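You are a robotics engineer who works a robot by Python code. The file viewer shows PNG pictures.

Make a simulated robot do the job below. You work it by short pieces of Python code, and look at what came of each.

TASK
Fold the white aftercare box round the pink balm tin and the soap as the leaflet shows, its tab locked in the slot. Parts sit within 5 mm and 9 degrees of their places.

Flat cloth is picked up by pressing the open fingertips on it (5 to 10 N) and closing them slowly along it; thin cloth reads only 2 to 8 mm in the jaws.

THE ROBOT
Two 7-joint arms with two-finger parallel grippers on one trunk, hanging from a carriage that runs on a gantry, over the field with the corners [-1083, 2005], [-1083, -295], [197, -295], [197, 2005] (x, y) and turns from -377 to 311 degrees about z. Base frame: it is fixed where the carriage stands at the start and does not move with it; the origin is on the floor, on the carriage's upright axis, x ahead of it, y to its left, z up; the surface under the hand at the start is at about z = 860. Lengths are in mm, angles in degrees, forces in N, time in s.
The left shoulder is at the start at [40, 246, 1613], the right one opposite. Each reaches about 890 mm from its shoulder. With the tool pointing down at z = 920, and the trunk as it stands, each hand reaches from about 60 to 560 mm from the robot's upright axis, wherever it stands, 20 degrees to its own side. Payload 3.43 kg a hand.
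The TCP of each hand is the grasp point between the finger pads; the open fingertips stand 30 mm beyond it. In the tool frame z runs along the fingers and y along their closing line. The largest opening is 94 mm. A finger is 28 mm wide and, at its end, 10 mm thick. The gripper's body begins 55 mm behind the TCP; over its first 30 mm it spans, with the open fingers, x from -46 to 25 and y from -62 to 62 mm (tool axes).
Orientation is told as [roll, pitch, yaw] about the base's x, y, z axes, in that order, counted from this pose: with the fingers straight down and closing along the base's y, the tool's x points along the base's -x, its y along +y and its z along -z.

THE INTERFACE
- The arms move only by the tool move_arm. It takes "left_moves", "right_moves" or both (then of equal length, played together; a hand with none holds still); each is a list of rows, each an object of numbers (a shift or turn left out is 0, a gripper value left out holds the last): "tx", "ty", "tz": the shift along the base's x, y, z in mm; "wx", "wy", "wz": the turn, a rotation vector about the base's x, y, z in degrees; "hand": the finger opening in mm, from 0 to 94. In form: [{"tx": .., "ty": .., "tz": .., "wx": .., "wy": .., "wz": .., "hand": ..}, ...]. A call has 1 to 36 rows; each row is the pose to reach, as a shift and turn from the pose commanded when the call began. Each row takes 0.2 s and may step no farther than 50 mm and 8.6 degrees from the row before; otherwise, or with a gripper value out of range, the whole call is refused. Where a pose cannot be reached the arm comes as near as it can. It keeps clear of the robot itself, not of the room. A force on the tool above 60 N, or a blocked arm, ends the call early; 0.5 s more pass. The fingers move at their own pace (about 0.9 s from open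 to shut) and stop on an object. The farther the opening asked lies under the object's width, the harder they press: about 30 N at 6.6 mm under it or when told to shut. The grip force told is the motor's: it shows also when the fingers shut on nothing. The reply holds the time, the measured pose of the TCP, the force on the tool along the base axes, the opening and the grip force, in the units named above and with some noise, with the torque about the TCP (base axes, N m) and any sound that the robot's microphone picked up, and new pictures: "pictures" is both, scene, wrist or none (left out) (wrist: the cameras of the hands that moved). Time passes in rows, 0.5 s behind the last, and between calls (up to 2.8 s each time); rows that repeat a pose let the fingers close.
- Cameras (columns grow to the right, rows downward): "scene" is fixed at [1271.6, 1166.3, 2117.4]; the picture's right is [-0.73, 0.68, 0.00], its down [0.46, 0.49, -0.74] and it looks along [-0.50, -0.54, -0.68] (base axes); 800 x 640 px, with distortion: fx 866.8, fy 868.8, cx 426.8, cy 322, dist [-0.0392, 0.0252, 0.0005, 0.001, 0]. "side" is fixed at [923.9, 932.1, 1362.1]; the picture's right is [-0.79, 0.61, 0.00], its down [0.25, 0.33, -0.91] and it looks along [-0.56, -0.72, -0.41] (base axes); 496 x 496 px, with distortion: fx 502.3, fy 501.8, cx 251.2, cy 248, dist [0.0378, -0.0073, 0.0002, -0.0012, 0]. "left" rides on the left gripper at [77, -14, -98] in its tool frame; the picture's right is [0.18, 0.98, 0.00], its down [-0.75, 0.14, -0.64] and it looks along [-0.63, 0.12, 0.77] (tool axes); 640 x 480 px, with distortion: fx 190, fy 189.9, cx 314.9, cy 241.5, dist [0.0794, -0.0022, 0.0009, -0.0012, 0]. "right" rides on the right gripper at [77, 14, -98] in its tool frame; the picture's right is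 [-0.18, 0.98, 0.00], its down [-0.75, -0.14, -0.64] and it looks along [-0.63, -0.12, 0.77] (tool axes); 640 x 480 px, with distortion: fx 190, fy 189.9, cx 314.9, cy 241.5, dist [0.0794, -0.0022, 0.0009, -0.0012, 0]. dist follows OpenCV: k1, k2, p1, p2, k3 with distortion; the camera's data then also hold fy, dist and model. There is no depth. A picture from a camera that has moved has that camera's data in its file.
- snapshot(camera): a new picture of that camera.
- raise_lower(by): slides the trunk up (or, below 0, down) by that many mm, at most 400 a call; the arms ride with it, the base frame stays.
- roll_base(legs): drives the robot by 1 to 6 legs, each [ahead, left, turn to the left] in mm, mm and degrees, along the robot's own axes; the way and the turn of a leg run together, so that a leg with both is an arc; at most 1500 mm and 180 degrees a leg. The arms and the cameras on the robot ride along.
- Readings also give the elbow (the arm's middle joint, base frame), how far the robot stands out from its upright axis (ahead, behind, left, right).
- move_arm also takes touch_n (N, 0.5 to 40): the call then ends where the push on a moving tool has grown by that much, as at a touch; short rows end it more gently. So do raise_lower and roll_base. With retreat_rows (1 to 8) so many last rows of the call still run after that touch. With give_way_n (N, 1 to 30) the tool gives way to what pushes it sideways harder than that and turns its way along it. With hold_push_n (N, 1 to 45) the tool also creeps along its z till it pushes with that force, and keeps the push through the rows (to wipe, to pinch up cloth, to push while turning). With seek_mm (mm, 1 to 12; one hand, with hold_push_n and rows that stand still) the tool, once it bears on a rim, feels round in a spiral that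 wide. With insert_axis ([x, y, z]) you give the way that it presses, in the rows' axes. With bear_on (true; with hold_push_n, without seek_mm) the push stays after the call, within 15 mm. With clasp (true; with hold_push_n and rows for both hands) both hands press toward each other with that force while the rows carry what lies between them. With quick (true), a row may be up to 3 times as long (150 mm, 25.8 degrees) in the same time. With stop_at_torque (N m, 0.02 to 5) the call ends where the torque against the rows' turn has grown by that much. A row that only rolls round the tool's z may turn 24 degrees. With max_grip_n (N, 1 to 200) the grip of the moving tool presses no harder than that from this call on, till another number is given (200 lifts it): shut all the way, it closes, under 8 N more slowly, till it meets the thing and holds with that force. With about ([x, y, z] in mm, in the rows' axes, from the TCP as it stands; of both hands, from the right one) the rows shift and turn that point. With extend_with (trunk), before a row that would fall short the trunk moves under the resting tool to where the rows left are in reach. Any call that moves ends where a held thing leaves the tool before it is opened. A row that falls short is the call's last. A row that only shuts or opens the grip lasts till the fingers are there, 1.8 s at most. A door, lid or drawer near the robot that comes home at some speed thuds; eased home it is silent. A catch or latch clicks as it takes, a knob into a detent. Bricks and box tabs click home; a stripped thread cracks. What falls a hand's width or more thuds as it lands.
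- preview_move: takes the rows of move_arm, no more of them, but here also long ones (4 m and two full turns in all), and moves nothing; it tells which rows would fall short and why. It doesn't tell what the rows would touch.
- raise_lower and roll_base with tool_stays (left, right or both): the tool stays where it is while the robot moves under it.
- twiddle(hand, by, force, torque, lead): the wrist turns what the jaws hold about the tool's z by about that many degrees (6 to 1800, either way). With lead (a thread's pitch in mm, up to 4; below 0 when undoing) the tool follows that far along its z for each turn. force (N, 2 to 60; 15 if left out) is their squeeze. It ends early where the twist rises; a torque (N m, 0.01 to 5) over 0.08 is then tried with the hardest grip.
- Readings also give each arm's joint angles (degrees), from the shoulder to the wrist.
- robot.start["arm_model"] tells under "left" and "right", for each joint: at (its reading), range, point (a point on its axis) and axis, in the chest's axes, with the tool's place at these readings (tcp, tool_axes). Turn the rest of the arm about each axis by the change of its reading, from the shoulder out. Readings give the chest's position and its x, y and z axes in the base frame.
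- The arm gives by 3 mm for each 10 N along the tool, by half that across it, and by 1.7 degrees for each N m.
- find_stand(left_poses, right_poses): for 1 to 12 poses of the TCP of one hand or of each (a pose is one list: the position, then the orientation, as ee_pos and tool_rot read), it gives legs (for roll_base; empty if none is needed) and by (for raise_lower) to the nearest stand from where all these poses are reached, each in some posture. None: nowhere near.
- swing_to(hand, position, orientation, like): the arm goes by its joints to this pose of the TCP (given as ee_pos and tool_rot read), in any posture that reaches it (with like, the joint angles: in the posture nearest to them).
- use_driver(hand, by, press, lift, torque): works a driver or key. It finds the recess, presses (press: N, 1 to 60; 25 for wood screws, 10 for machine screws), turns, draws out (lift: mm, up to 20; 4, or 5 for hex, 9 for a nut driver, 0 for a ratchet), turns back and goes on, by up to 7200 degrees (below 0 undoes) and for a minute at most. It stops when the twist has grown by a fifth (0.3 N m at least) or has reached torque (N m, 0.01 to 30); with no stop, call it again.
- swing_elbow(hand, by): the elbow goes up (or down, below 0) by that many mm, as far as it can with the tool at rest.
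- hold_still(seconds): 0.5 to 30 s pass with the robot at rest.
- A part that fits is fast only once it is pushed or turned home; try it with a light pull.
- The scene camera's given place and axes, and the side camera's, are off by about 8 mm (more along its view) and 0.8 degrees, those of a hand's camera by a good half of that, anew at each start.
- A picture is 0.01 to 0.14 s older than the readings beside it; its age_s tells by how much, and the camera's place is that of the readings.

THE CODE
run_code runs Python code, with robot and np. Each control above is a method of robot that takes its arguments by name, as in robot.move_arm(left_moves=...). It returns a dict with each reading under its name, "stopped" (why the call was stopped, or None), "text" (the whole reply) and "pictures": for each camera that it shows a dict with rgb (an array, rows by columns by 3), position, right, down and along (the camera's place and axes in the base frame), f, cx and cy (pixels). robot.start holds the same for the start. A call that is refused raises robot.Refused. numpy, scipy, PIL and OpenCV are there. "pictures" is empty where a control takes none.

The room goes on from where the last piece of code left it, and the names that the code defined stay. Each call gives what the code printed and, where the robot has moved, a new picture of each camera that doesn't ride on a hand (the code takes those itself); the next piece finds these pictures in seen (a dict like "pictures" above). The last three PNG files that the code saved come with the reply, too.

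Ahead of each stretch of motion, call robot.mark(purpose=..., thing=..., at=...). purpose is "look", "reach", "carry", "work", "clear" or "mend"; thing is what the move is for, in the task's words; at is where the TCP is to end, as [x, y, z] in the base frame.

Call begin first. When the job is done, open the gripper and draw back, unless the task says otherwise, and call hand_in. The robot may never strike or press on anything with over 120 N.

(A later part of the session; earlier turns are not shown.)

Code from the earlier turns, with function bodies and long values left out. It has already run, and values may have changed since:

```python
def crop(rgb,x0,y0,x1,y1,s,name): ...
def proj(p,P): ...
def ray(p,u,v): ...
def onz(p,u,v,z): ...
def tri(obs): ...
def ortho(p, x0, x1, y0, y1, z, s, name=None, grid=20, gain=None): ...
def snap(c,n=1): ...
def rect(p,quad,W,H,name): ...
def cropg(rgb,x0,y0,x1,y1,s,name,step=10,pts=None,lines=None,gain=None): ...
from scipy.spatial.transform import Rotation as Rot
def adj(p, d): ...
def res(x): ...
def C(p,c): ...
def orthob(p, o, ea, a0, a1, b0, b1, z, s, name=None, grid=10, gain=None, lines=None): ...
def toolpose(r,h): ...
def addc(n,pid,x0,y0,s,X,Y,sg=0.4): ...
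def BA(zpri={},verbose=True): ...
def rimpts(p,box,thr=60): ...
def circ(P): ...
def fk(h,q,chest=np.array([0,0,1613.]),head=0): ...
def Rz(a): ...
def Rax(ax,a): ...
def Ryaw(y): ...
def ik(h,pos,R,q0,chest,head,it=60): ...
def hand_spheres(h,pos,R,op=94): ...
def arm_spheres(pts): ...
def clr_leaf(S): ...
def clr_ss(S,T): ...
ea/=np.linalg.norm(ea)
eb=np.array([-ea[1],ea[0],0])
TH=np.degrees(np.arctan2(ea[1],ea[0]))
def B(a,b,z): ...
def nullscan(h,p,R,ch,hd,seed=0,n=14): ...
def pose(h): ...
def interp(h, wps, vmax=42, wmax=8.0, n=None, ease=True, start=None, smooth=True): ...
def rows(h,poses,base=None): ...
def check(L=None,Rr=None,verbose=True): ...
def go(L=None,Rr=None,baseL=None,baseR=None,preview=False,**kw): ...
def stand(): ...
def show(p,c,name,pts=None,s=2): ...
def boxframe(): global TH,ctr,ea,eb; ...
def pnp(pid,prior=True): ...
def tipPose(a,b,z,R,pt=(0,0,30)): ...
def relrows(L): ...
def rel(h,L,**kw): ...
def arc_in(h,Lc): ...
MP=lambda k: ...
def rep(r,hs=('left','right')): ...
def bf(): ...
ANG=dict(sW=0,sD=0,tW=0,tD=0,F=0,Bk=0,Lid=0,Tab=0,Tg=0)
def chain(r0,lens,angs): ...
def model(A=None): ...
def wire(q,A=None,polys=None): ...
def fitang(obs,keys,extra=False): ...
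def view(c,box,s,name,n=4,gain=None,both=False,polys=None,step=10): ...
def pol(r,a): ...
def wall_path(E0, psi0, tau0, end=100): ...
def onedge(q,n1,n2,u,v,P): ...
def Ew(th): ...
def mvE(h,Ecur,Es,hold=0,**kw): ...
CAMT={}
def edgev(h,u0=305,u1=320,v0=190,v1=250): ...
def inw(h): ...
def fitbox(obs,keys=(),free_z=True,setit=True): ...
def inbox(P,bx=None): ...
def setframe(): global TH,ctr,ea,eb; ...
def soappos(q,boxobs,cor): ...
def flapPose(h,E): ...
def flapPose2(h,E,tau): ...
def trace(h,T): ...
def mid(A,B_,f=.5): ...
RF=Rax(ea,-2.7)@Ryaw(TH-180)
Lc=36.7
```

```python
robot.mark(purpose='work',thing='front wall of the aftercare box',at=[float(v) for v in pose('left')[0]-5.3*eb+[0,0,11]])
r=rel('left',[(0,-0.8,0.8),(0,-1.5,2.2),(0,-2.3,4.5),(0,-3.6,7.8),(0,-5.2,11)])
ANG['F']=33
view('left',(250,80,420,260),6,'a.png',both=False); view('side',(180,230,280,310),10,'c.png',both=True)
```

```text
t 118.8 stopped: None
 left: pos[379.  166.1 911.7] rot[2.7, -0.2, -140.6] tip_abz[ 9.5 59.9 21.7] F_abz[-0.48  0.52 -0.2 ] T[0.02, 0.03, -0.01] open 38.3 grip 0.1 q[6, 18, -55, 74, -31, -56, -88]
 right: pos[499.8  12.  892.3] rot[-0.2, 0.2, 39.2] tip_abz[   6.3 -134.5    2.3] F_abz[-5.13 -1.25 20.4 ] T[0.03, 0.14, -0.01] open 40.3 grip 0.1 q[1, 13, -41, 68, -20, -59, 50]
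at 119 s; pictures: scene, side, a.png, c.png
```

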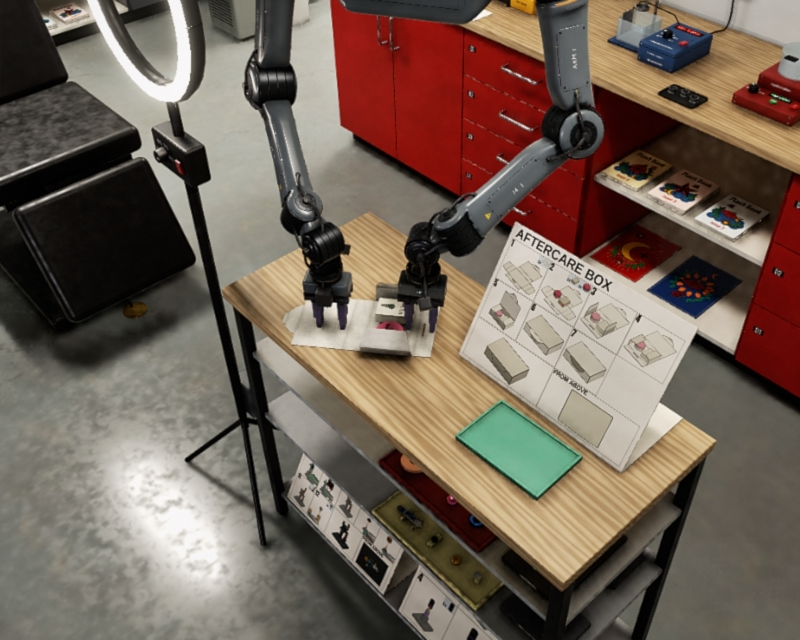

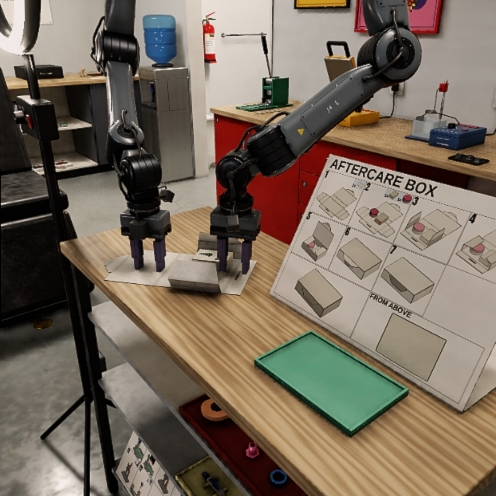

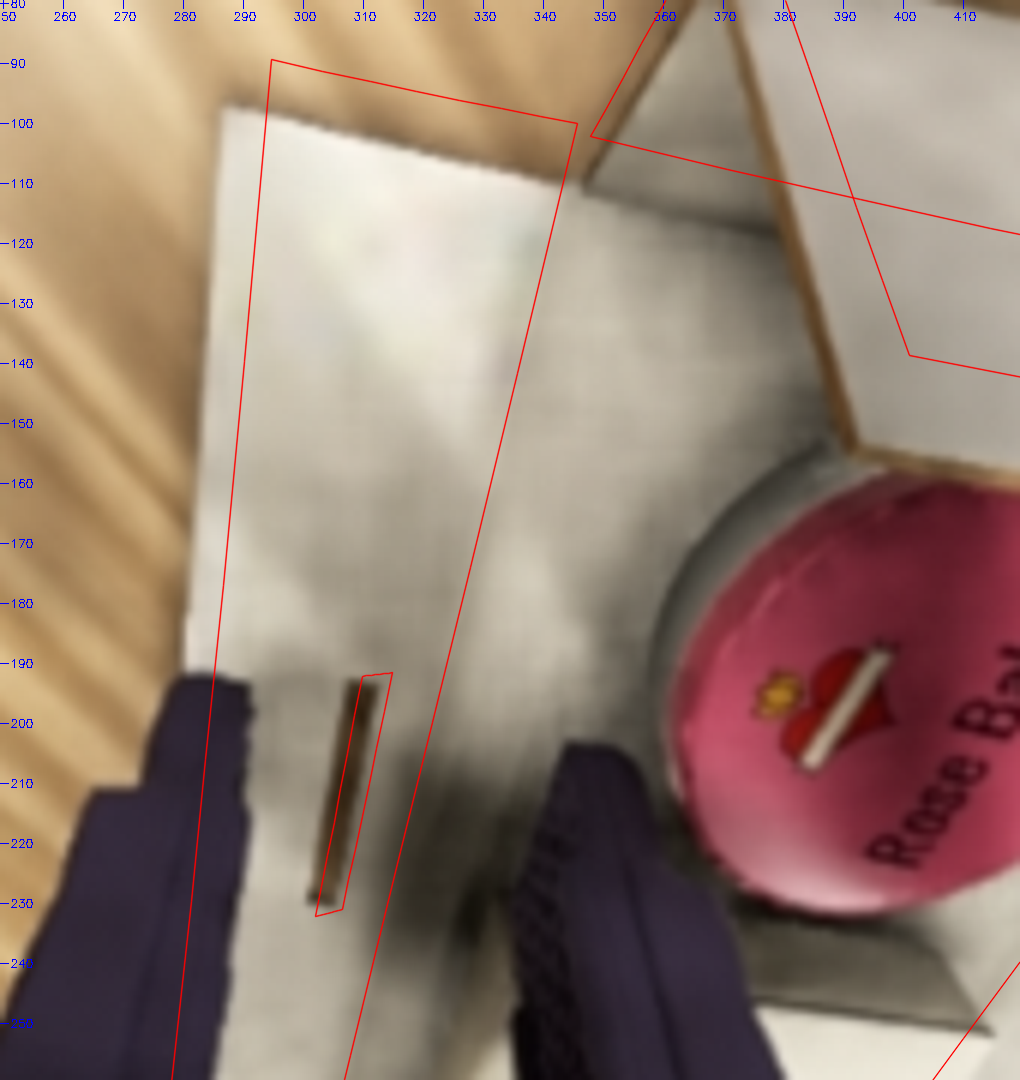

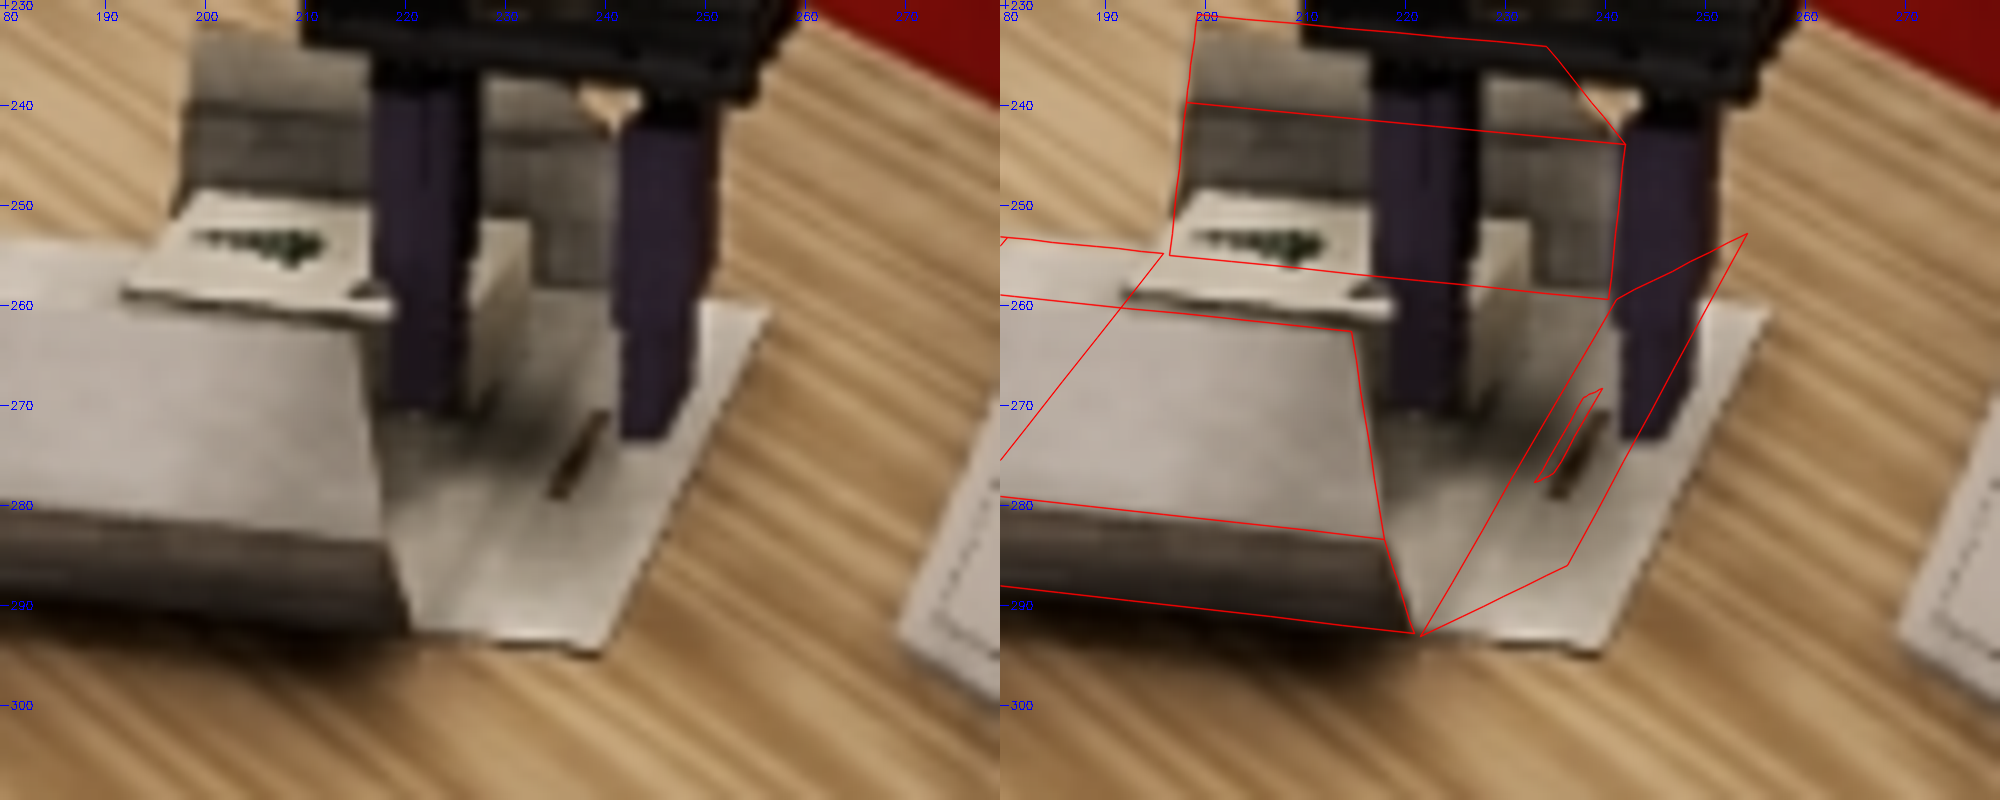

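```python
ANG['F']=0
p0,R0=pose('left')
for phi in(-16,-12,12,16):
    Rn=Rax(eb,phi)@Rax(ea,-3.3)@Ryaw(TH-180)
    cornerx=14 if phi>0 else -14
    T=[]
    for th in(0,20,45,70,95,120):
        e=pol(34.2,th); T.append((tipPose(9+cornerx,53.6+e[0],max(1,e[1]-4),Rn,(cornerx,-19,30)),Rn,38))
    print(phi); check(T[:1]); check(T)
print((Ryaw(TH-180)[:,0]@ea))
# where are the items now
q=view('left',(300,100,520,330),4,'a.png'); view('scene',(340,270,450,370),10,'b.png',both=True)
```

```text
-16
rows 1 clear leafL/leafR/arms [ 41. 242. 106.] ikerr 0.0 margin 5 q {'left': [42.0, 13.0, -133.0, 76.0, -18.0, -48.0, -167.0], 'right': [1.0, 13.0, -41.0, 69.0, -20.0, -59.0, 50.0]}
rows 6 clear leafL/leafR/arms [ 41. 242.  57.] ikerr 0.0 margin 5 q {'left': [41.0, 11.0, -125.0, 77.0, -27.0, -51.0, -165.0], 'right': [1.0, 13.0, -41.0, 69.0, -20.0, -59.0, 50.0]}
-12
rows 1 clear leafL/leafR/arms [ 39. 242. 105.] ikerr 0.0 margin 2 q {'left': [41.0, 16.0, -127.0, 77.0, -21.0, -44.0, -170.0], 'right': [1.0, 13.0, -41.0, 69.0, -20.0, -59.0, 50.0]}
rows 6 clear leafL/leafR/arms [ 39. 242.  55.] ikerr 0.0 margin 2 q {'left': [40.0, 13.0, -119.0, 78.0, -30.0, -48.0, -169.0], 'right': [1.0, 13.0, -41.0, 69.0, -20.0, -59.0, 50.0]}
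12
rows 1 clear leafL/leafR/arms [ 12. 242.  98.] ikerr 0.0 margin 0 q {'left': [47.0, 14.0, -121.0, 60.0, -41.0, -6.0, -172.0], 'right': [1.0, 13.0, -41.0, 69.0, -20.0, -59.0, 50.0]}
rows 6 clear leafL/leafR/arms [ 12. 242.  55.] ikerr 0.0 margin 0 q {'left': [47.0, 10.0, -115.0, 61.0, -47.0, -10.0, -170.0], 'right': [1.0, 13.0, -41.0, 69.0, -20.0, -59.0, 50.0]}
16
rows 1 clear leafL/leafR/arms [ 12. 242.  98.] ikerr 0.0 margin 0 q {'left': [47.0, 11.0, -123.0, 55.0, -43.0, 1.0, -172.0], 'right': [1.0, 13.0, -41.0, 69.0, -20.0, -59.0, 50.0]}
rows 6 clear leafL/leafR/arms [ 12. 242.  55.] ikerr 0.0 margin 0 q {'left': [48.0, 8.0, -117.0, 56.0, -48.0, -3.0, -170.0], 'right': [1.0, 13.0, -41.0, 69.0, -20.0, -59.0, 50.0]}
-0.7727288657399844
at 119 s; pictures: a.png
```

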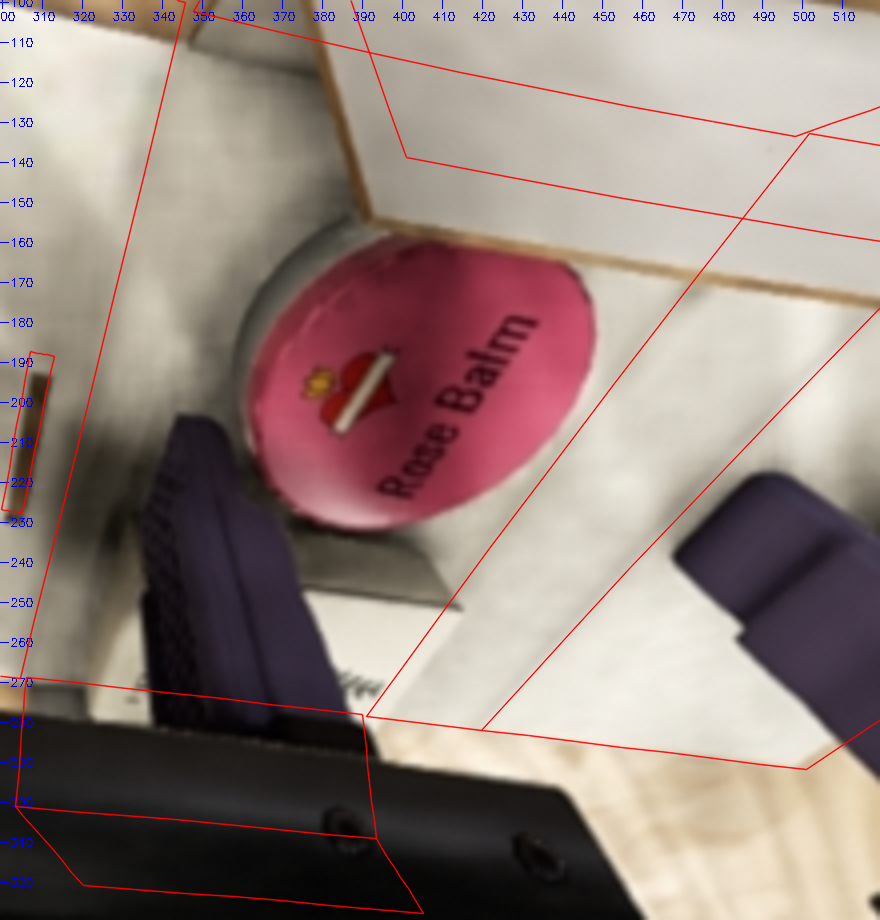

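```python
R0=np.diag([-1.,1.,-1.])
print((Ryaw(TH-180)[:,0]@ea), pose('left')[1].round(3), RF.round(3))
def _t():
  for phi in(-16,-12,12,16):
    Rn=Rax(eb,phi)@Rax(ea,-3.3)@Ryaw(TH-180)
    cornerx=14 if phi>0 else -14
    T=[]
    for t_ in(0,20,45,70,95,120):
        e=pol(34.2,t_); T.append((tipPose(9+cornerx,53.6+e[0],max(1,e[1]-4),Rn,(cornerx,-19,30)),Rn,38))
    print(phi); check(T[:1]); check(T)
_t()
```

```text
1.0 [[ 0.773  0.634  0.027]
 [ 0.635 -0.772 -0.039]
 [-0.003  0.047 -0.999]] [[ 0.777  0.629  0.03 ]
 [ 0.63  -0.776 -0.037]
 [ 0.     0.047 -0.999]]
-16
rows 1 clear leafL/leafR/arms [ 18. 242.  76.] ikerr 0.0 margin 36 q {'left': [9.0, 24.0, -80.0, 76.0, 4.0, -51.0, -95.0], 'right': [1.0, 13.0, -41.0, 69.0, -20.0, -59.0, 50.0]}
rows 6 clear leafL/leafR/arms [ 18. 242.  26.] ikerr 0.1 margin 36 q {'left': [11.0, 19.0, -80.0, 78.0, 4.0, -57.0, -95.0], 'right': [1.0, 13.0, -41.0, 69.0, -20.0, -59.0, 50.0]}
-12
rows 1 clear leafL/leafR/arms [ 17. 242.  74.] ikerr 0.0 margin 36 q {'left': [8.0, 23.0, -74.0, 76.0, -4.0, -51.0, -93.0], 'right': [1.0, 13.0, -41.0, 69.0, -20.0, -59.0, 50.0]}
rows 6 clear leafL/leafR/arms [ 17. 242.  24.] ikerr 0.1 margin 36 q {'left': [9.0, 18.0, -74.0, 77.0, -5.0, -57.0, -93.0], 'right': [1.0, 13.0, -41.0, 69.0, -20.0, -59.0, 50.0]}
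12
rows 1 clear leafL/leafR/arms [ 32. 242.  75.] ikerr 0.1 margin 34 q {'left': [9.0, 11.0, -44.0, 59.0, -47.0, -53.0, -89.0], 'right': [1.0, 13.0, -41.0, 69.0, -20.0, -59.0, 50.0]}
rows 6 clear leafL/leafR/arms [ 32. 242.  25.] ikerr 0.1 margin 30 q {'left': [10.0, 7.0, -44.0, 60.0, -50.0, -59.0, -85.0], 'right': [1.0, 13.0, -41.0, 69.0, -20.0, -59.0, 50.0]}
16
rows 1 clear leafL/leafR/arms [ 40. 242.  77.] ikerr 0.0 margin 32 q {'left': [11.0, 9.0, -40.0, 54.0, -52.0, -54.0, -89.0], 'right': [1.0, 13.0, -41.0, 69.0, -20.0, -59.0, 50.0]}
rows 6 clear leafL/leafR/arms [ 40. 242.  28.] ikerr 0.0 margin 26 q {'left': [12.0, 4.0, -40.0, 55.0, -55.0, -59.0, -85.0], 'right': [1.0, 13.0, -41.0, 69.0, -20.0, -59.0, 50.0]}
at 119 s; pictures: none, as the robot has not moved
```

```python
robot.mark(purpose='mend',thing='front wall of the aftercare box',at=[float(v) for v in pose('left')[0]+11*eb-[0,0,20]])
w=-0.6*ea+np.array([0,0,-1.5])
r=rel('left',[(0,4,-1.5,w*.3),(0,8.5,-4.5,w*.6),(0,12.5,-9,w*.85),(0,14.5,-14,w),(0,14.5,-18,w),(0,14.5,-20,w),(0,14.5,-21.5,w),(0,14.5,-23,w)],touch_n=2.5)
view('left',(250,160,390,260),8,'a.png')
if r['stopped']:
    r=rel('left',[(0,-2,0.2),(0,-4,0.2),(0,-5.5,0.2),(0,-7,0.2),(0,-8.5,0.2),(0,-9.5,0.2)],touch_n=4.5)
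    view('left',(250,160,390,260),8,'b.png')
```

```text
t 121.0 stopped: stopped in row 8 (left hand): the force on the tool changed by as much
 left: pos[369.  176.9 891.8] rot[3.1, -0.3, -142.4] tip_abz[ 8.5 74.4  1.8] F_abz[0.71 0.71 0.6 ] T[0.0, -0.01, 0.02] open 38.3 grip 0.0 q[7, 19, -58, 71, -29, -51, -91]
 right: pos[499.8  12.1 892.3] rot[-0.2, 0.2, 39.2] tip_abz[   6.4 -134.5    2.3] F_abz[-4.25 -0.8  19.2 ] T[0.02, 0.09, 0.01] open 40.3 grip 0.1 q[1, 13, -41, 68, -20, -59, 50]
t 122.7 stopped: stopped in row 6 (left hand): the force on the tool changed by as much
 left: pos[370.9 175.2 892.4] rot[3.2, -0.1, -142.3] tip_abz[ 9.  71.8  2.4] F_abz[ 0.37  1.25 -0.2 ] T[0.07, 0.06, 0.03] open 38.5 grip 1.3 q[7, 18, -58, 70, -29, -52, -90]
 right: pos[499.8  12.1 892.4] rot[-0.2, 0.2, 39.2] tip_abz[   6.4 -134.5    2.4] F_abz[-4.12 -2.07 16.6 ] T[0.05, 0.15, 0.01] open 40.3 grip 0.0 q[1, 13, -41, 69, -20, -59, 50]
at 123 s; pictures: scene, side, a.png, b.png
```

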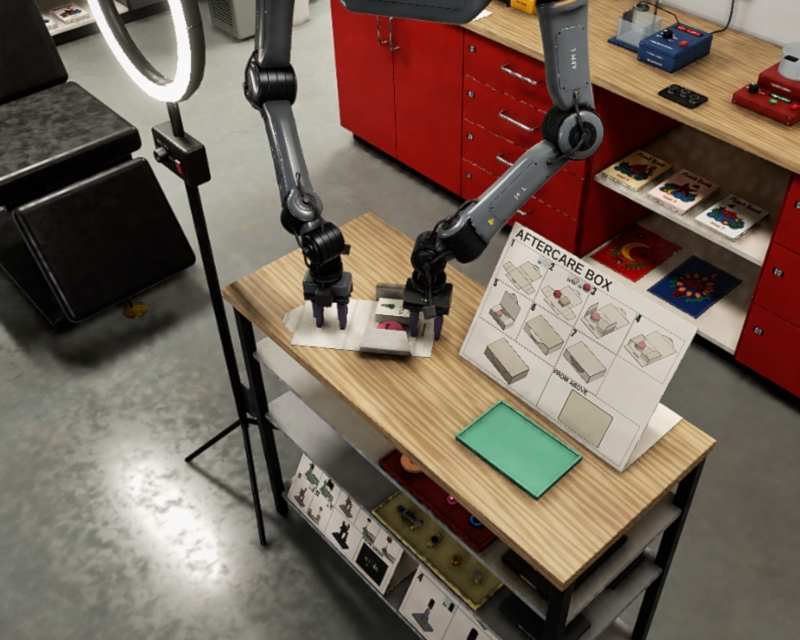

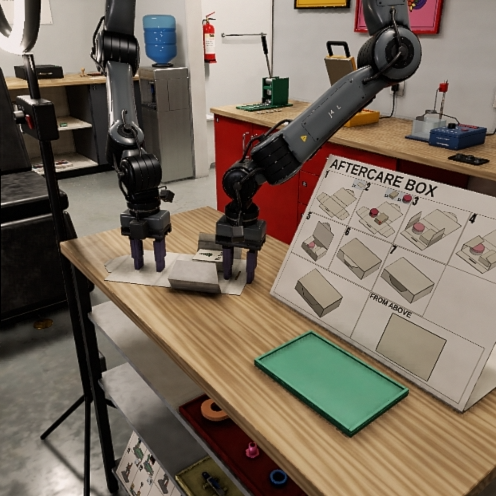

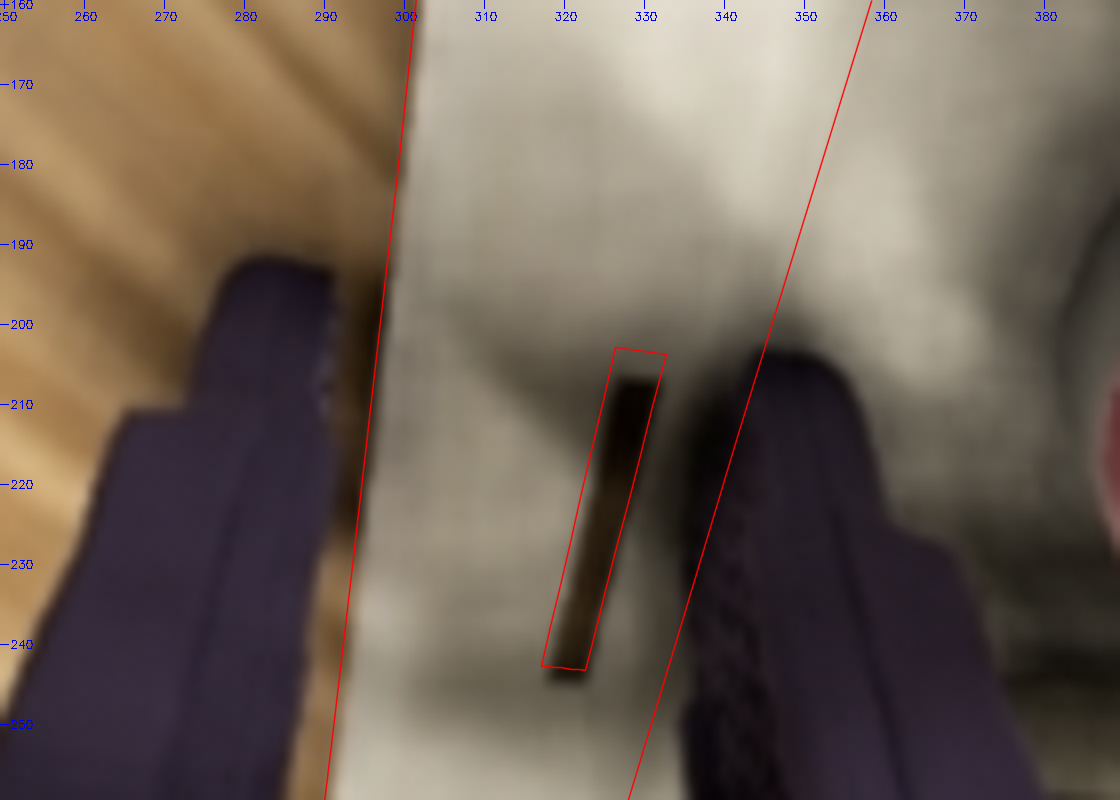

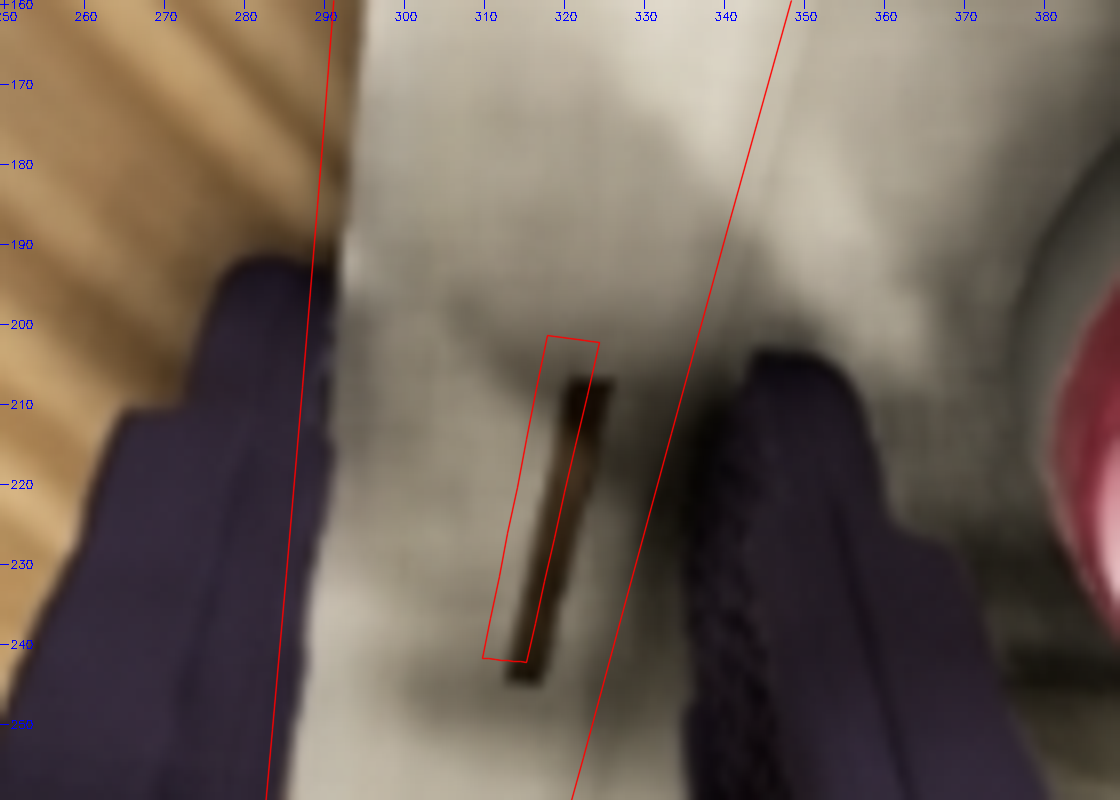

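```python
pL,RL=pose('left'); PB=np.array([-14,-19.2,30.]); ab=RL@PB
robot.mark(purpose='work',thing='front wall of the aftercare box',at=[float(v) for v in pL-7*ea+[0,0,3]])
rowsL=[(0,-0.8,-1.3),(0,-2.8,-1.8),(0,-3.0,-1.5,-1.5*eb),(0,-3.1,-1.0,-4.5*eb),(0,-3.3,-0.7,-8*eb),(0,-3.6,-0.5,-11.5*eb),(0,-3.8,-0.3,-14*eb)]
r=rel('left',rowsL,about=[float(v) for v in ab])
ANG['F']=10
view('left',(230,80,420,280),5,'a.png',both=False); view('side',(180,230,280,310),10,'c.png',both=True)
```

```text
t 124.3 stopped: None
 left: pos[366.8 169.6 894.2] rot[2.3, 13.9, -142.4] tip_abz[ 9.5 70.4  5.1] F_abz[-0.18  6.45  0.2 ] T[0.09, 0.16, 0.03] open 39.4 grip 2.6 q[9, 23, -76, 76, -1, -52, -95]
 right: pos[499.9  12.1 892.4] rot[-0.2, 0.2, 39.2] tip_abz[   6.4 -134.5    2.4] F_abz[-3.1  -3.02 17.7 ] T[0.06, 0.12, -0.01] open 40.3 grip 0.1 q[1, 13, -41, 69, -20, -59, 50]
at 124 s; pictures: scene, side, a.png, c.png
```

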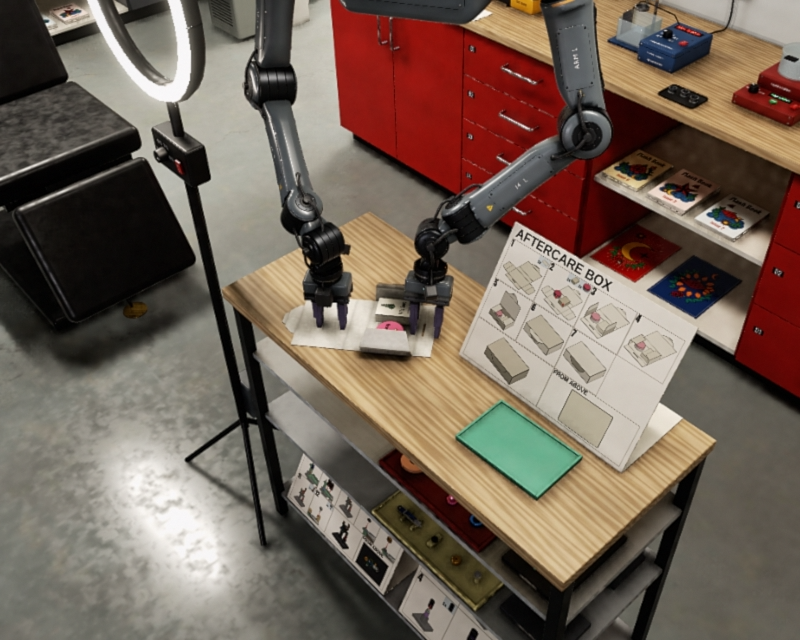

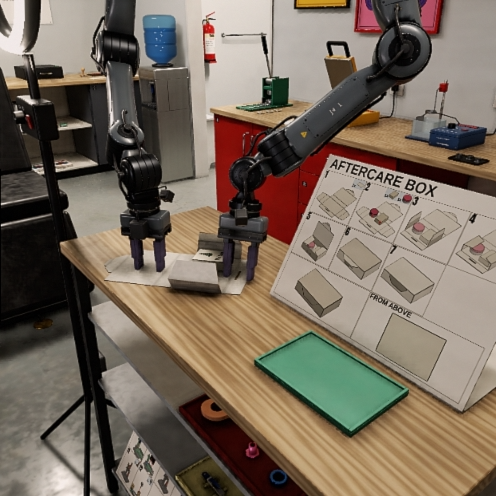

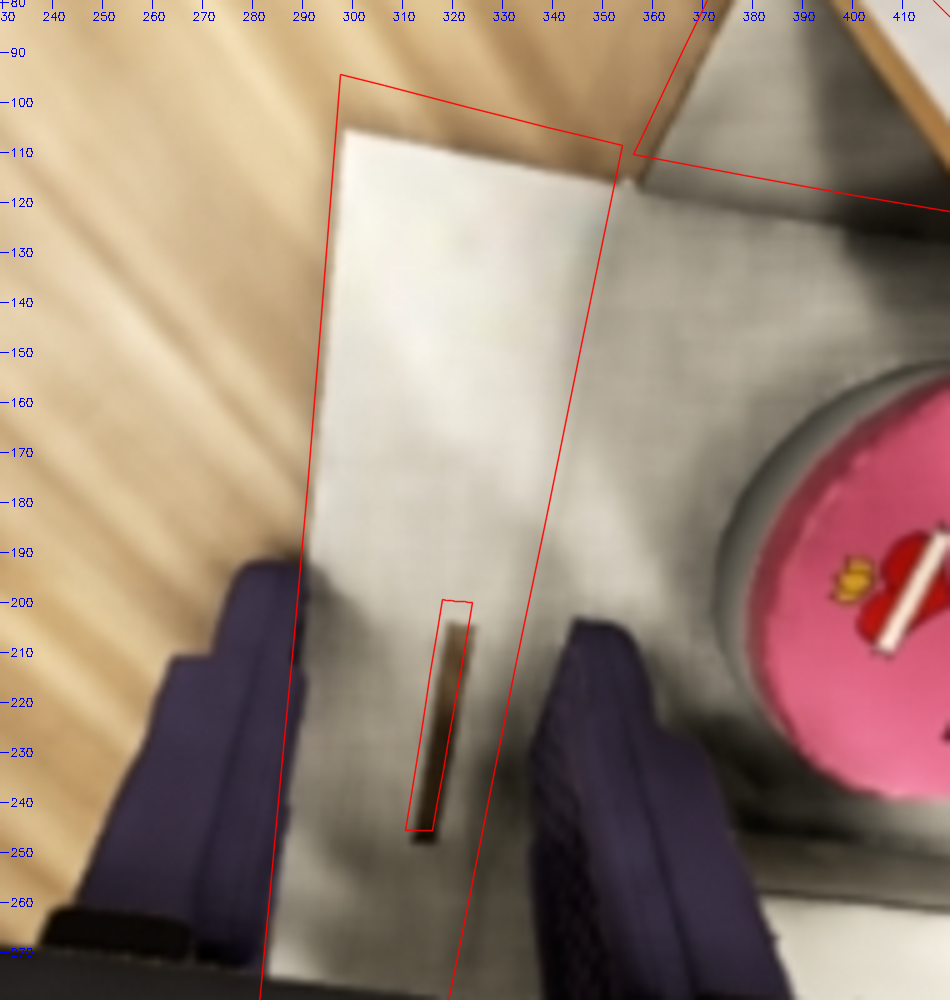

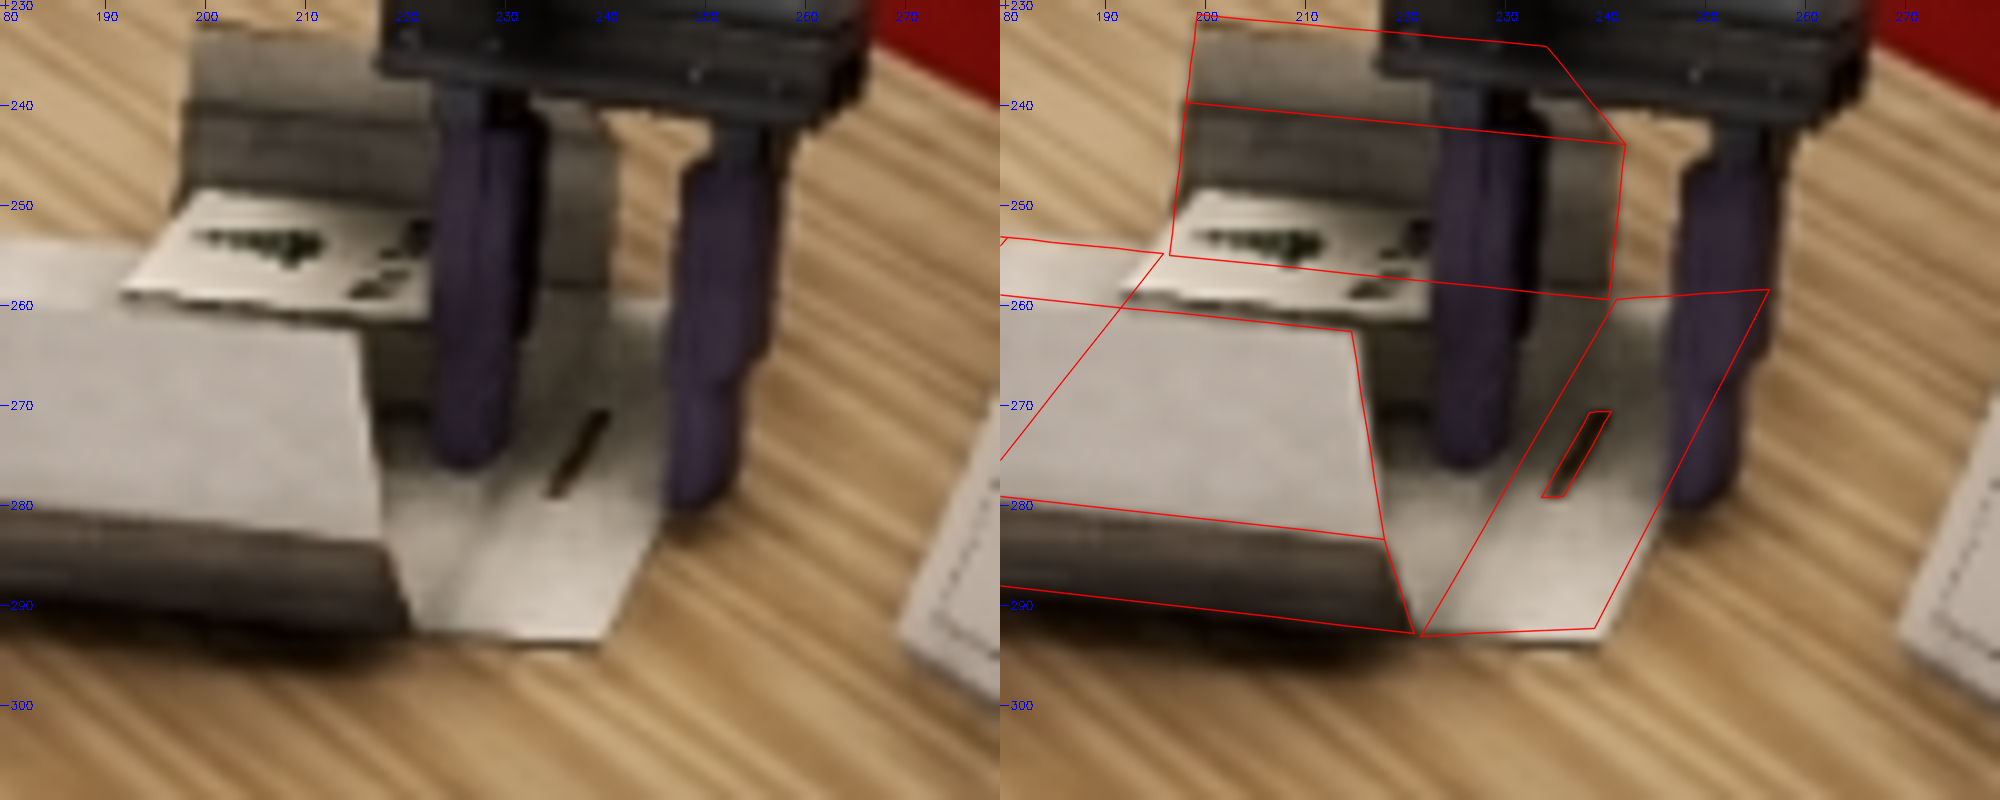

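```python
pL,RL=pose('left'); ab=RL@np.array([-6,-19.2,30.])
robot.mark(purpose='work',thing='front wall of the aftercare box',at=[float(v) for v in pL-4*eb+[0,0,12]])
wz=np.array([0,0,2.2]); a0=arc_in(2.5,Lc)
rowsL=[(0,-0.7,0,wz*.6),(0,-1.3,0.7,wz)]+[(0,-1.3-(arc_in(2.5+h_,Lc)-a0),h_,wz) for h_ in(2.5,5,7.5,10,12)]
r=rel('left',rowsL,about=[float(v) for v in ab])
ANG['F']=22
view('left',(230,80,420,280),5,'a.png',both=False); view('side',(180,230,280,310),10,'c.png',both=True)
```

```text
t 126.0 stopped: None
 left: pos[367.6 168.7 902.3] rot[1.8, 14.0, -140.6] tip_abz[ 9.7 69.7 13.2] F_abz[0.91 8.27 0.3 ] T[0.23, 0.15, -0.01] open 39.5 grip 4.3 q[9, 23, -76, 78, 0, -54, -94]
 right: pos[499.9  12.1 892.3] rot[-0.2, 0.2, 39.2] tip_abz[   6.4 -134.5    2.3] F_abz[-3.95 -3.75 16.5 ] T[0.04, 0.1, 0.04] open 40.3 grip 0.1 q[1, 13, -41, 69, -20, -59, 50]
at 126 s; pictures: scene, side, a.png, c.png
```

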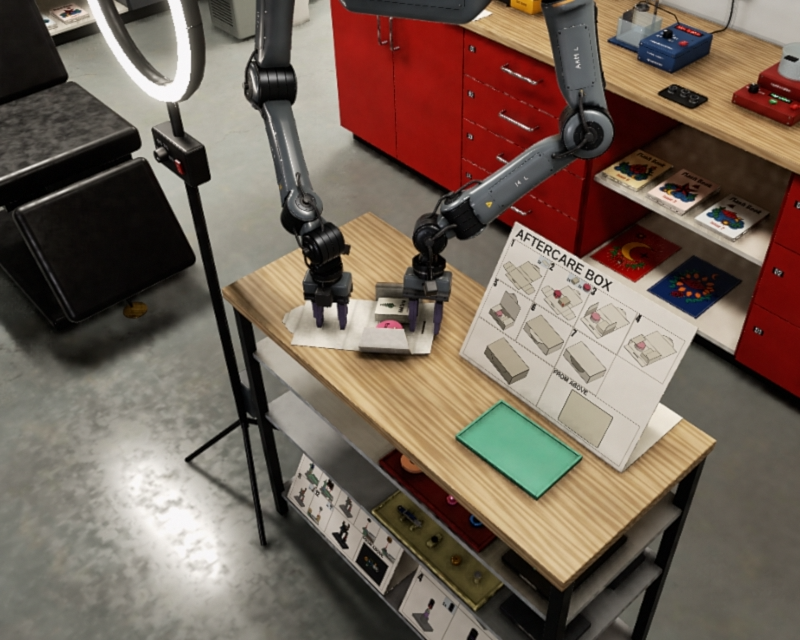

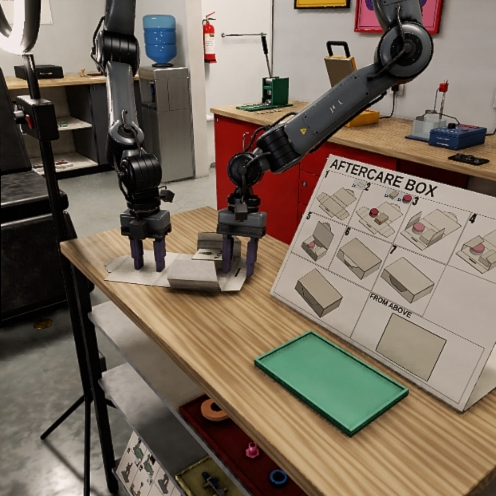

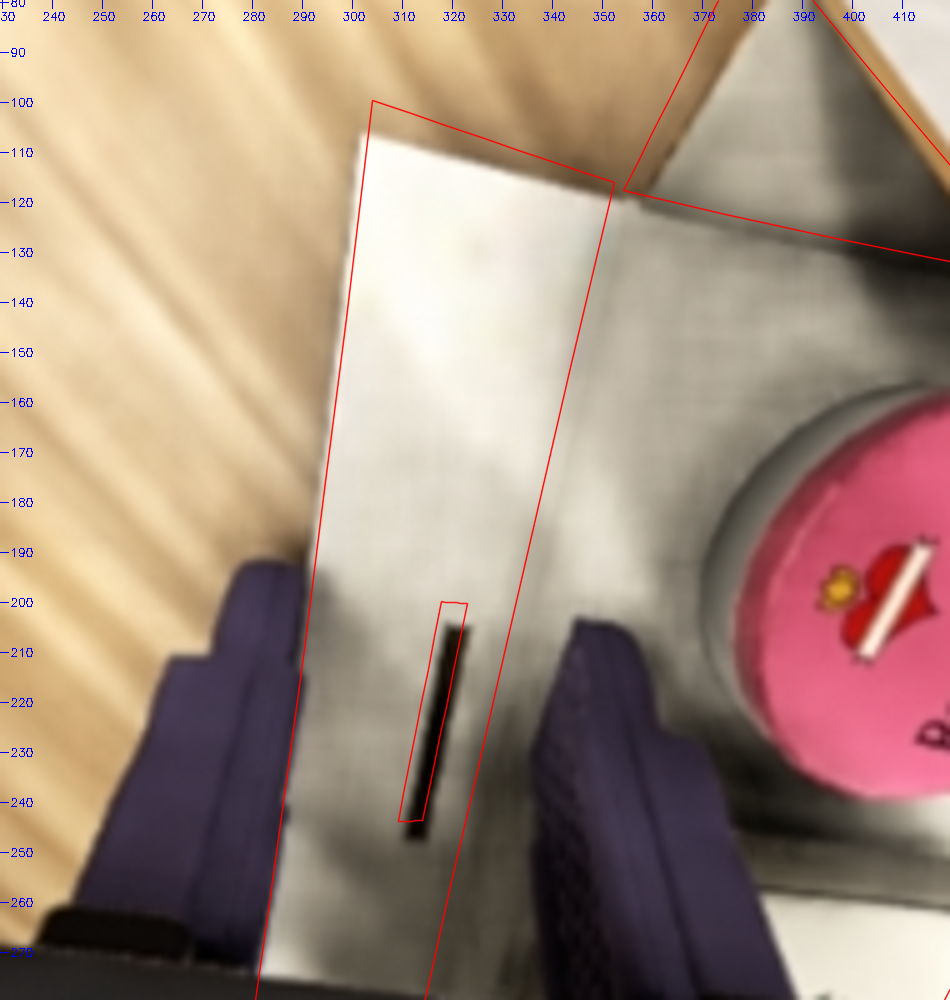

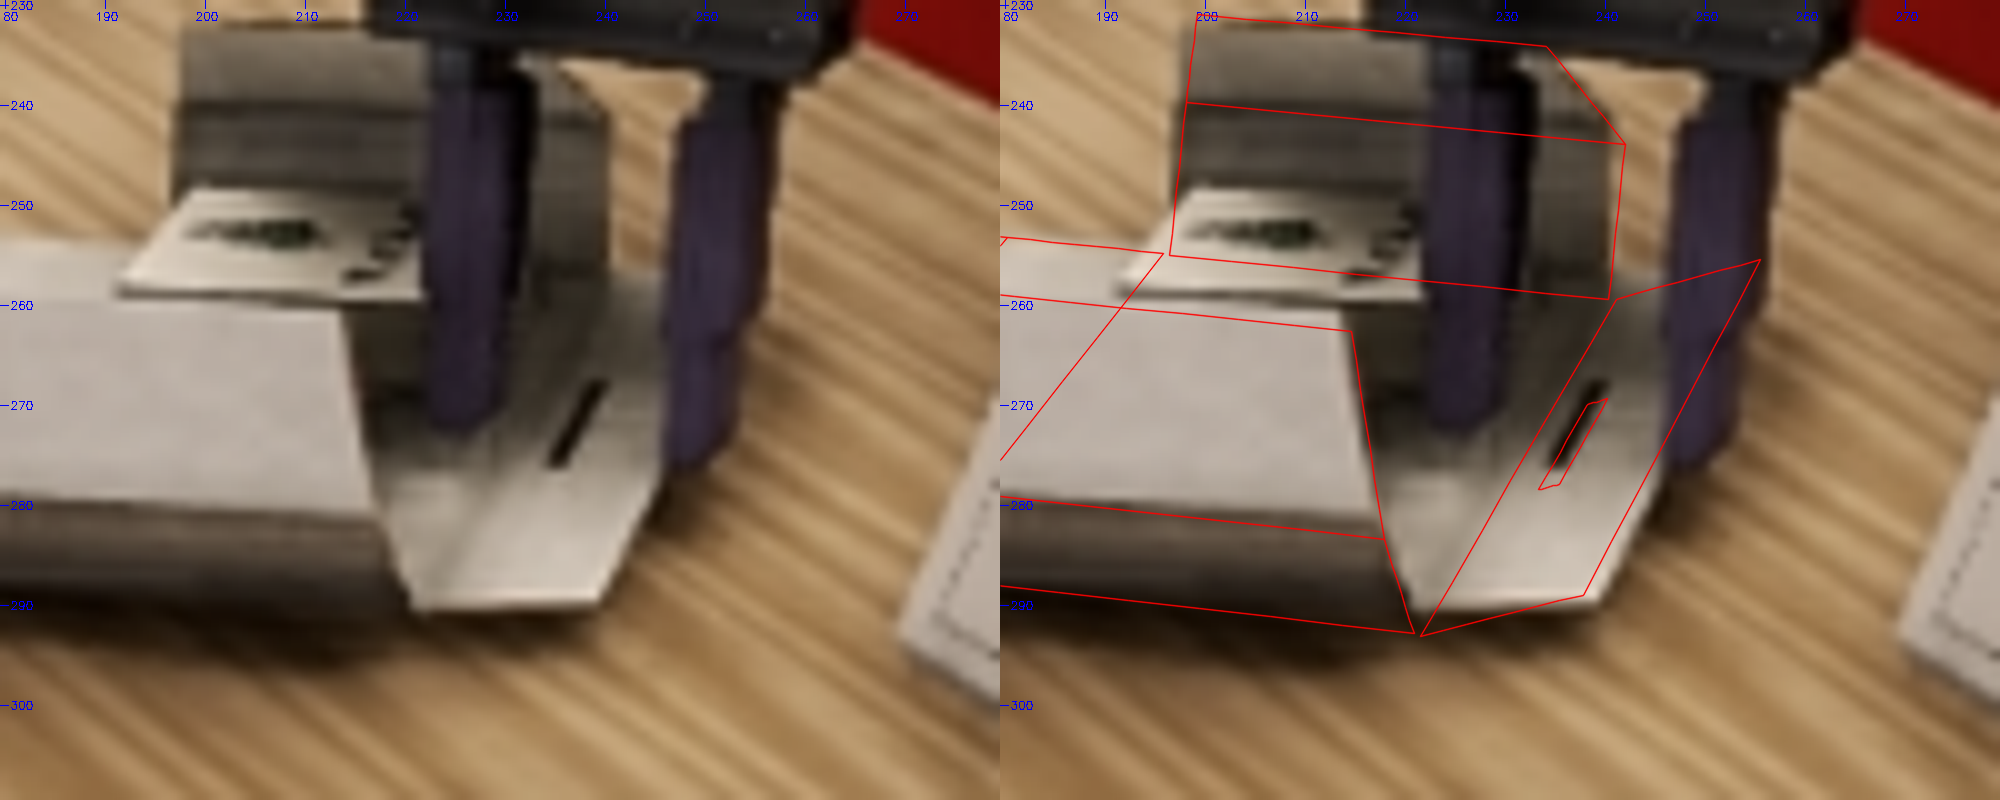

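```python
s=robot.snapshot(camera='left'); print(s['text'][:900])
print(CAMT)
```

```text
taken
{'left': {'position': array([ 78.94568446, -13.60271879, -99.65177245]), 'right': array([0.19084914, 0.9815852 , 0.0081916 ]), 'down': array([-0.75114998,  0.15140785, -0.64253355]), 'along': array([-0.6319417 ,  0.11647386,  0.76621376]), 'f': 190.0, 'cx': 314.9, 'cy': 241.5, 'fy': 189.9, 'dist': array([ 0.0794, -0.0022,  0.0009, -0.0012,  0.    ]), 'model': 'radial', 'age_s': 0.049, 'rgb': array([[[248, 226, 183],
        [249, 227, 185],
        [250, 228, 185],
        ...,
        [100,  99,  89],
        [100,  99,  88],
        [100,  99,  89]],

       [[244, 220, 176],
        [246, 221, 178],
        [248, 224, 181],
        ...,
        [100,  98,  88],
        [ 99,  98,  89],
        [ 99,  98,  88]],

       [[240, 215, 171],
        [241, 215, 172],
        [243, 217, 174],
        ...,
        [ 99,  98,  88],
        [ 99,  98,  88],
        [ 99,  98,  88]],

       ...,

       [[254, 254, 255],
        [253, 254, 255],
        [252, 253, 254],
        ...,
        [189, 187, 177],
        [191, 189, 178],
        [192, 190, 180]],

       [[253, 254, 255],
        [253, 253, 254],
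        [249, 249, 250],
        ...,
        [187, 186, 175],
        [189, 187, 176],
        [190, 187, 177]],

       [[253, 254, 255],
        [251, 251, 252],
        [238, 238, 241],
        ...,
        [185, 183, 173],
        [187, 185, 174],
        [188, 185, 175]]], shape=(480, 640, 3), dtype=uint8)}, 'right': {'position': array([ 75.86961307,  11.12574353, -98.10209607]), 'right': array([-0.18747811,  0.9822674 ,  0.00164763]), 'down': array([-0.75734604, -0.14348046, -0.63705599]), 'along': array([-0.62552293, -0.12068188,  0.77081577]), 'f': 190.0, 'cx': 314.9, 'cy': 241.5, 'fy': 189.9, 'dist': array([ 0.0794, -0.0022,  0.0009, -0.0012,  0.    ]), 'model': 'radial', 'age_s': 0.024, 'rgb': array([[[151, 150, 138],
        [150, 149, 137],
        [149, 148, 137],
        ...,
        [216, 187, 139],
        [217, 188, 141],
        [217, 188, 141]],

       [[151, 150, 138],
        [151, 150, 139],
        [149, 148, 137],
        ...,
        [221, 194, 146],
        [220, 193, 146],
        [220, 193, 145]],

       [[151, 150, 138],
        [152, 152, 140],
        [152, 152, 139],
        ...,
        [222, 195, 148],
        [223, 196, 149],
        [223, 196, 149]],

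       ...,

       [[242, 235, 217],
        [166, 158, 140],
        [ 82,  75,  59],
        ...,
        [230, 228, 223],
        [231, 228, 224],
        [233, 230, 226]],

       [[173, 166, 148],
        [ 85,  78,  61],
        [129, 123, 108],
        ...,
        [230, 228, 224],
        [231, 228, 224],
        [232, 228, 224]],

       [[ 67,  61,  45],
        [119, 114,  99],
        [227, 223, 210],
        ...,
        [230, 228, 224],
        [230, 227, 224],
        [232, 228, 225]]], shape=(480, 640, 3), dtype=uint8)}}
at 126 s; pictures: none, as the robot has not moved
```

```python
def campose(h):
    p=snap(h); M=np.stack([p['right'],p['down'],p['along']],1); U,_,Vt=np.linalg.svd(M); M=U@Vt
    s=-1 if h=='left' else 1
    Mt=np.array([[-0.18*s,0.98,0],[-0.75,-0.14*s,-0.64],[-0.63,-0.12*s,0.77]]).T; U,_,Vt=np.linalg.svd(Mt); Mt=U@Vt
    R=M@Mt.T; return np.array(p['position'])-R@np.array([77,14*s,-98.]),R
for h in('left','right'):
    p_,R_=campose(h); print(h,p_.round(1),pose(h)[0], np.degrees(Rot.from_matrix(R_@pose(h)[1].T).as_rotvec()).round(2))
print(rowsL); print(relrows(rowsL)); print(r['text'])
```

```text
left [368.5 168.8 904.2] [367.6 168.7 902.3] [-0.06  0.16  0.08]
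right [497.5  14.1 891.6] [499.9  12.1 892.3] [-0.   -0.02 -0.02]
[(0, -0.7, 0, array([0.  , 0.  , 1.32])), (0, -1.3, 0.7, array([0. , 0. , 2.2])), (0, np.float64(-1.5569459114551407), 2.5, array([0. , 0. , 2.2])), (0, np.float64(-1.9892727016482639), 5, array([0. , 0. , 2.2])), (0, np.float64(-2.6034214991189897), 7.5, array([0. , 0. , 2.2])), (0, np.float64(-3.4090994147537925), 10, array([0. , 0. , 2.2])), (0, np.float64(-4.2006591166129), 12, array([0. , 0. , 2.2]))]
[{'tx': 0.4409258191529961, 'ty': -0.543676762428062, 'tz': 0.0, 'wx': 0.0, 'wy': 0.0, 'wz': 1.32}, {'tx': 0.81886223556985, 'ty': -1.0096854159378295, 'tz': 0.7, 'wx': 0.0, 'wy': 0.0, 'wz': 2.2}, {'tx': 0.9807109305503802, 'ty': -1.2092504463079128, 'tz': 2.5, 'wx': 0.0, 'wy': 0.0, 'wz': 2.2}, {'tx': 1.2530309935613635, 'ty': -1.5450304885980746, 'tz': 5.0, 'wx': 0.0, 'wy': 0.0, 'wz': 2.2}, {'tx': 1.639879652999374, 'ty': -2.022028245538034, 'tz': 7.5, 'wx': 0.0, 'wy': 0.0, 'wz': 2.2}, {'tx': 2.147371360034737, 'ty': -2.647783046583918, 'tz': 10.0, 'wx': 0.0, 'wy': 0.0, 'wz': 2.2}, {'tx': 2.645970088535777, 'ty': -3.2625724979771773, 'tz': 12.0, 'wx': 0.0, 'wy': 0.0, 'wz': 2.2}]
clock: 126.0
left_ee_pos: [367.6, 168.7, 902.3]
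left_tool_rot: [1.8, 14.0, -140.6]
left_ft_force: [-4.5, 7.0, 0.3]
left_ft_torque: [0.23, 0.15, -0.01]
left_opening: 39.5
left_finger_force: 4.3
left_joint angles: [8.6, 23.3, -76.0, 78.1, -0.3, -54.5, -94.0]
left_elbow: [91.6, 314.5, 1300.5]
right_ee_pos: [499.9, 12.1, 892.3]
right_tool_rot: [-0.2, 0.2, 39.2]
right_ft_force: [-0.7, -5.4, 16.5]
right_still pressing with: 18
right_ft_torque: [0.04, 0.1, 0.04]
right_opening: 40.3
right_finger_force: 0.1
right_joint angles: [0.6, 13.0, -40.9, 68.6, -20.0, -59.3, 50.2]
right_elbow: [401.1, -262.6, 1285.5]
left joints allow a turn about the tool's z of: [170.0, -150.0]
trunk travel left (down, up): [-774.0, 7.0]
robot x, y, heading: [191.6, -42.3, 30.6]
stands out: [347.0, 94.0, 431.0, 384.0]
chest position: [188.7, -38.0, 1620.9]
chest axes: [[0.8611, 0.5084, -0.0001], [-0.5084, 0.8611, 0.0005], [0.0003, -0.0004, 1.0]]
at 126 s; pictures: none, as the robot has not moved
```

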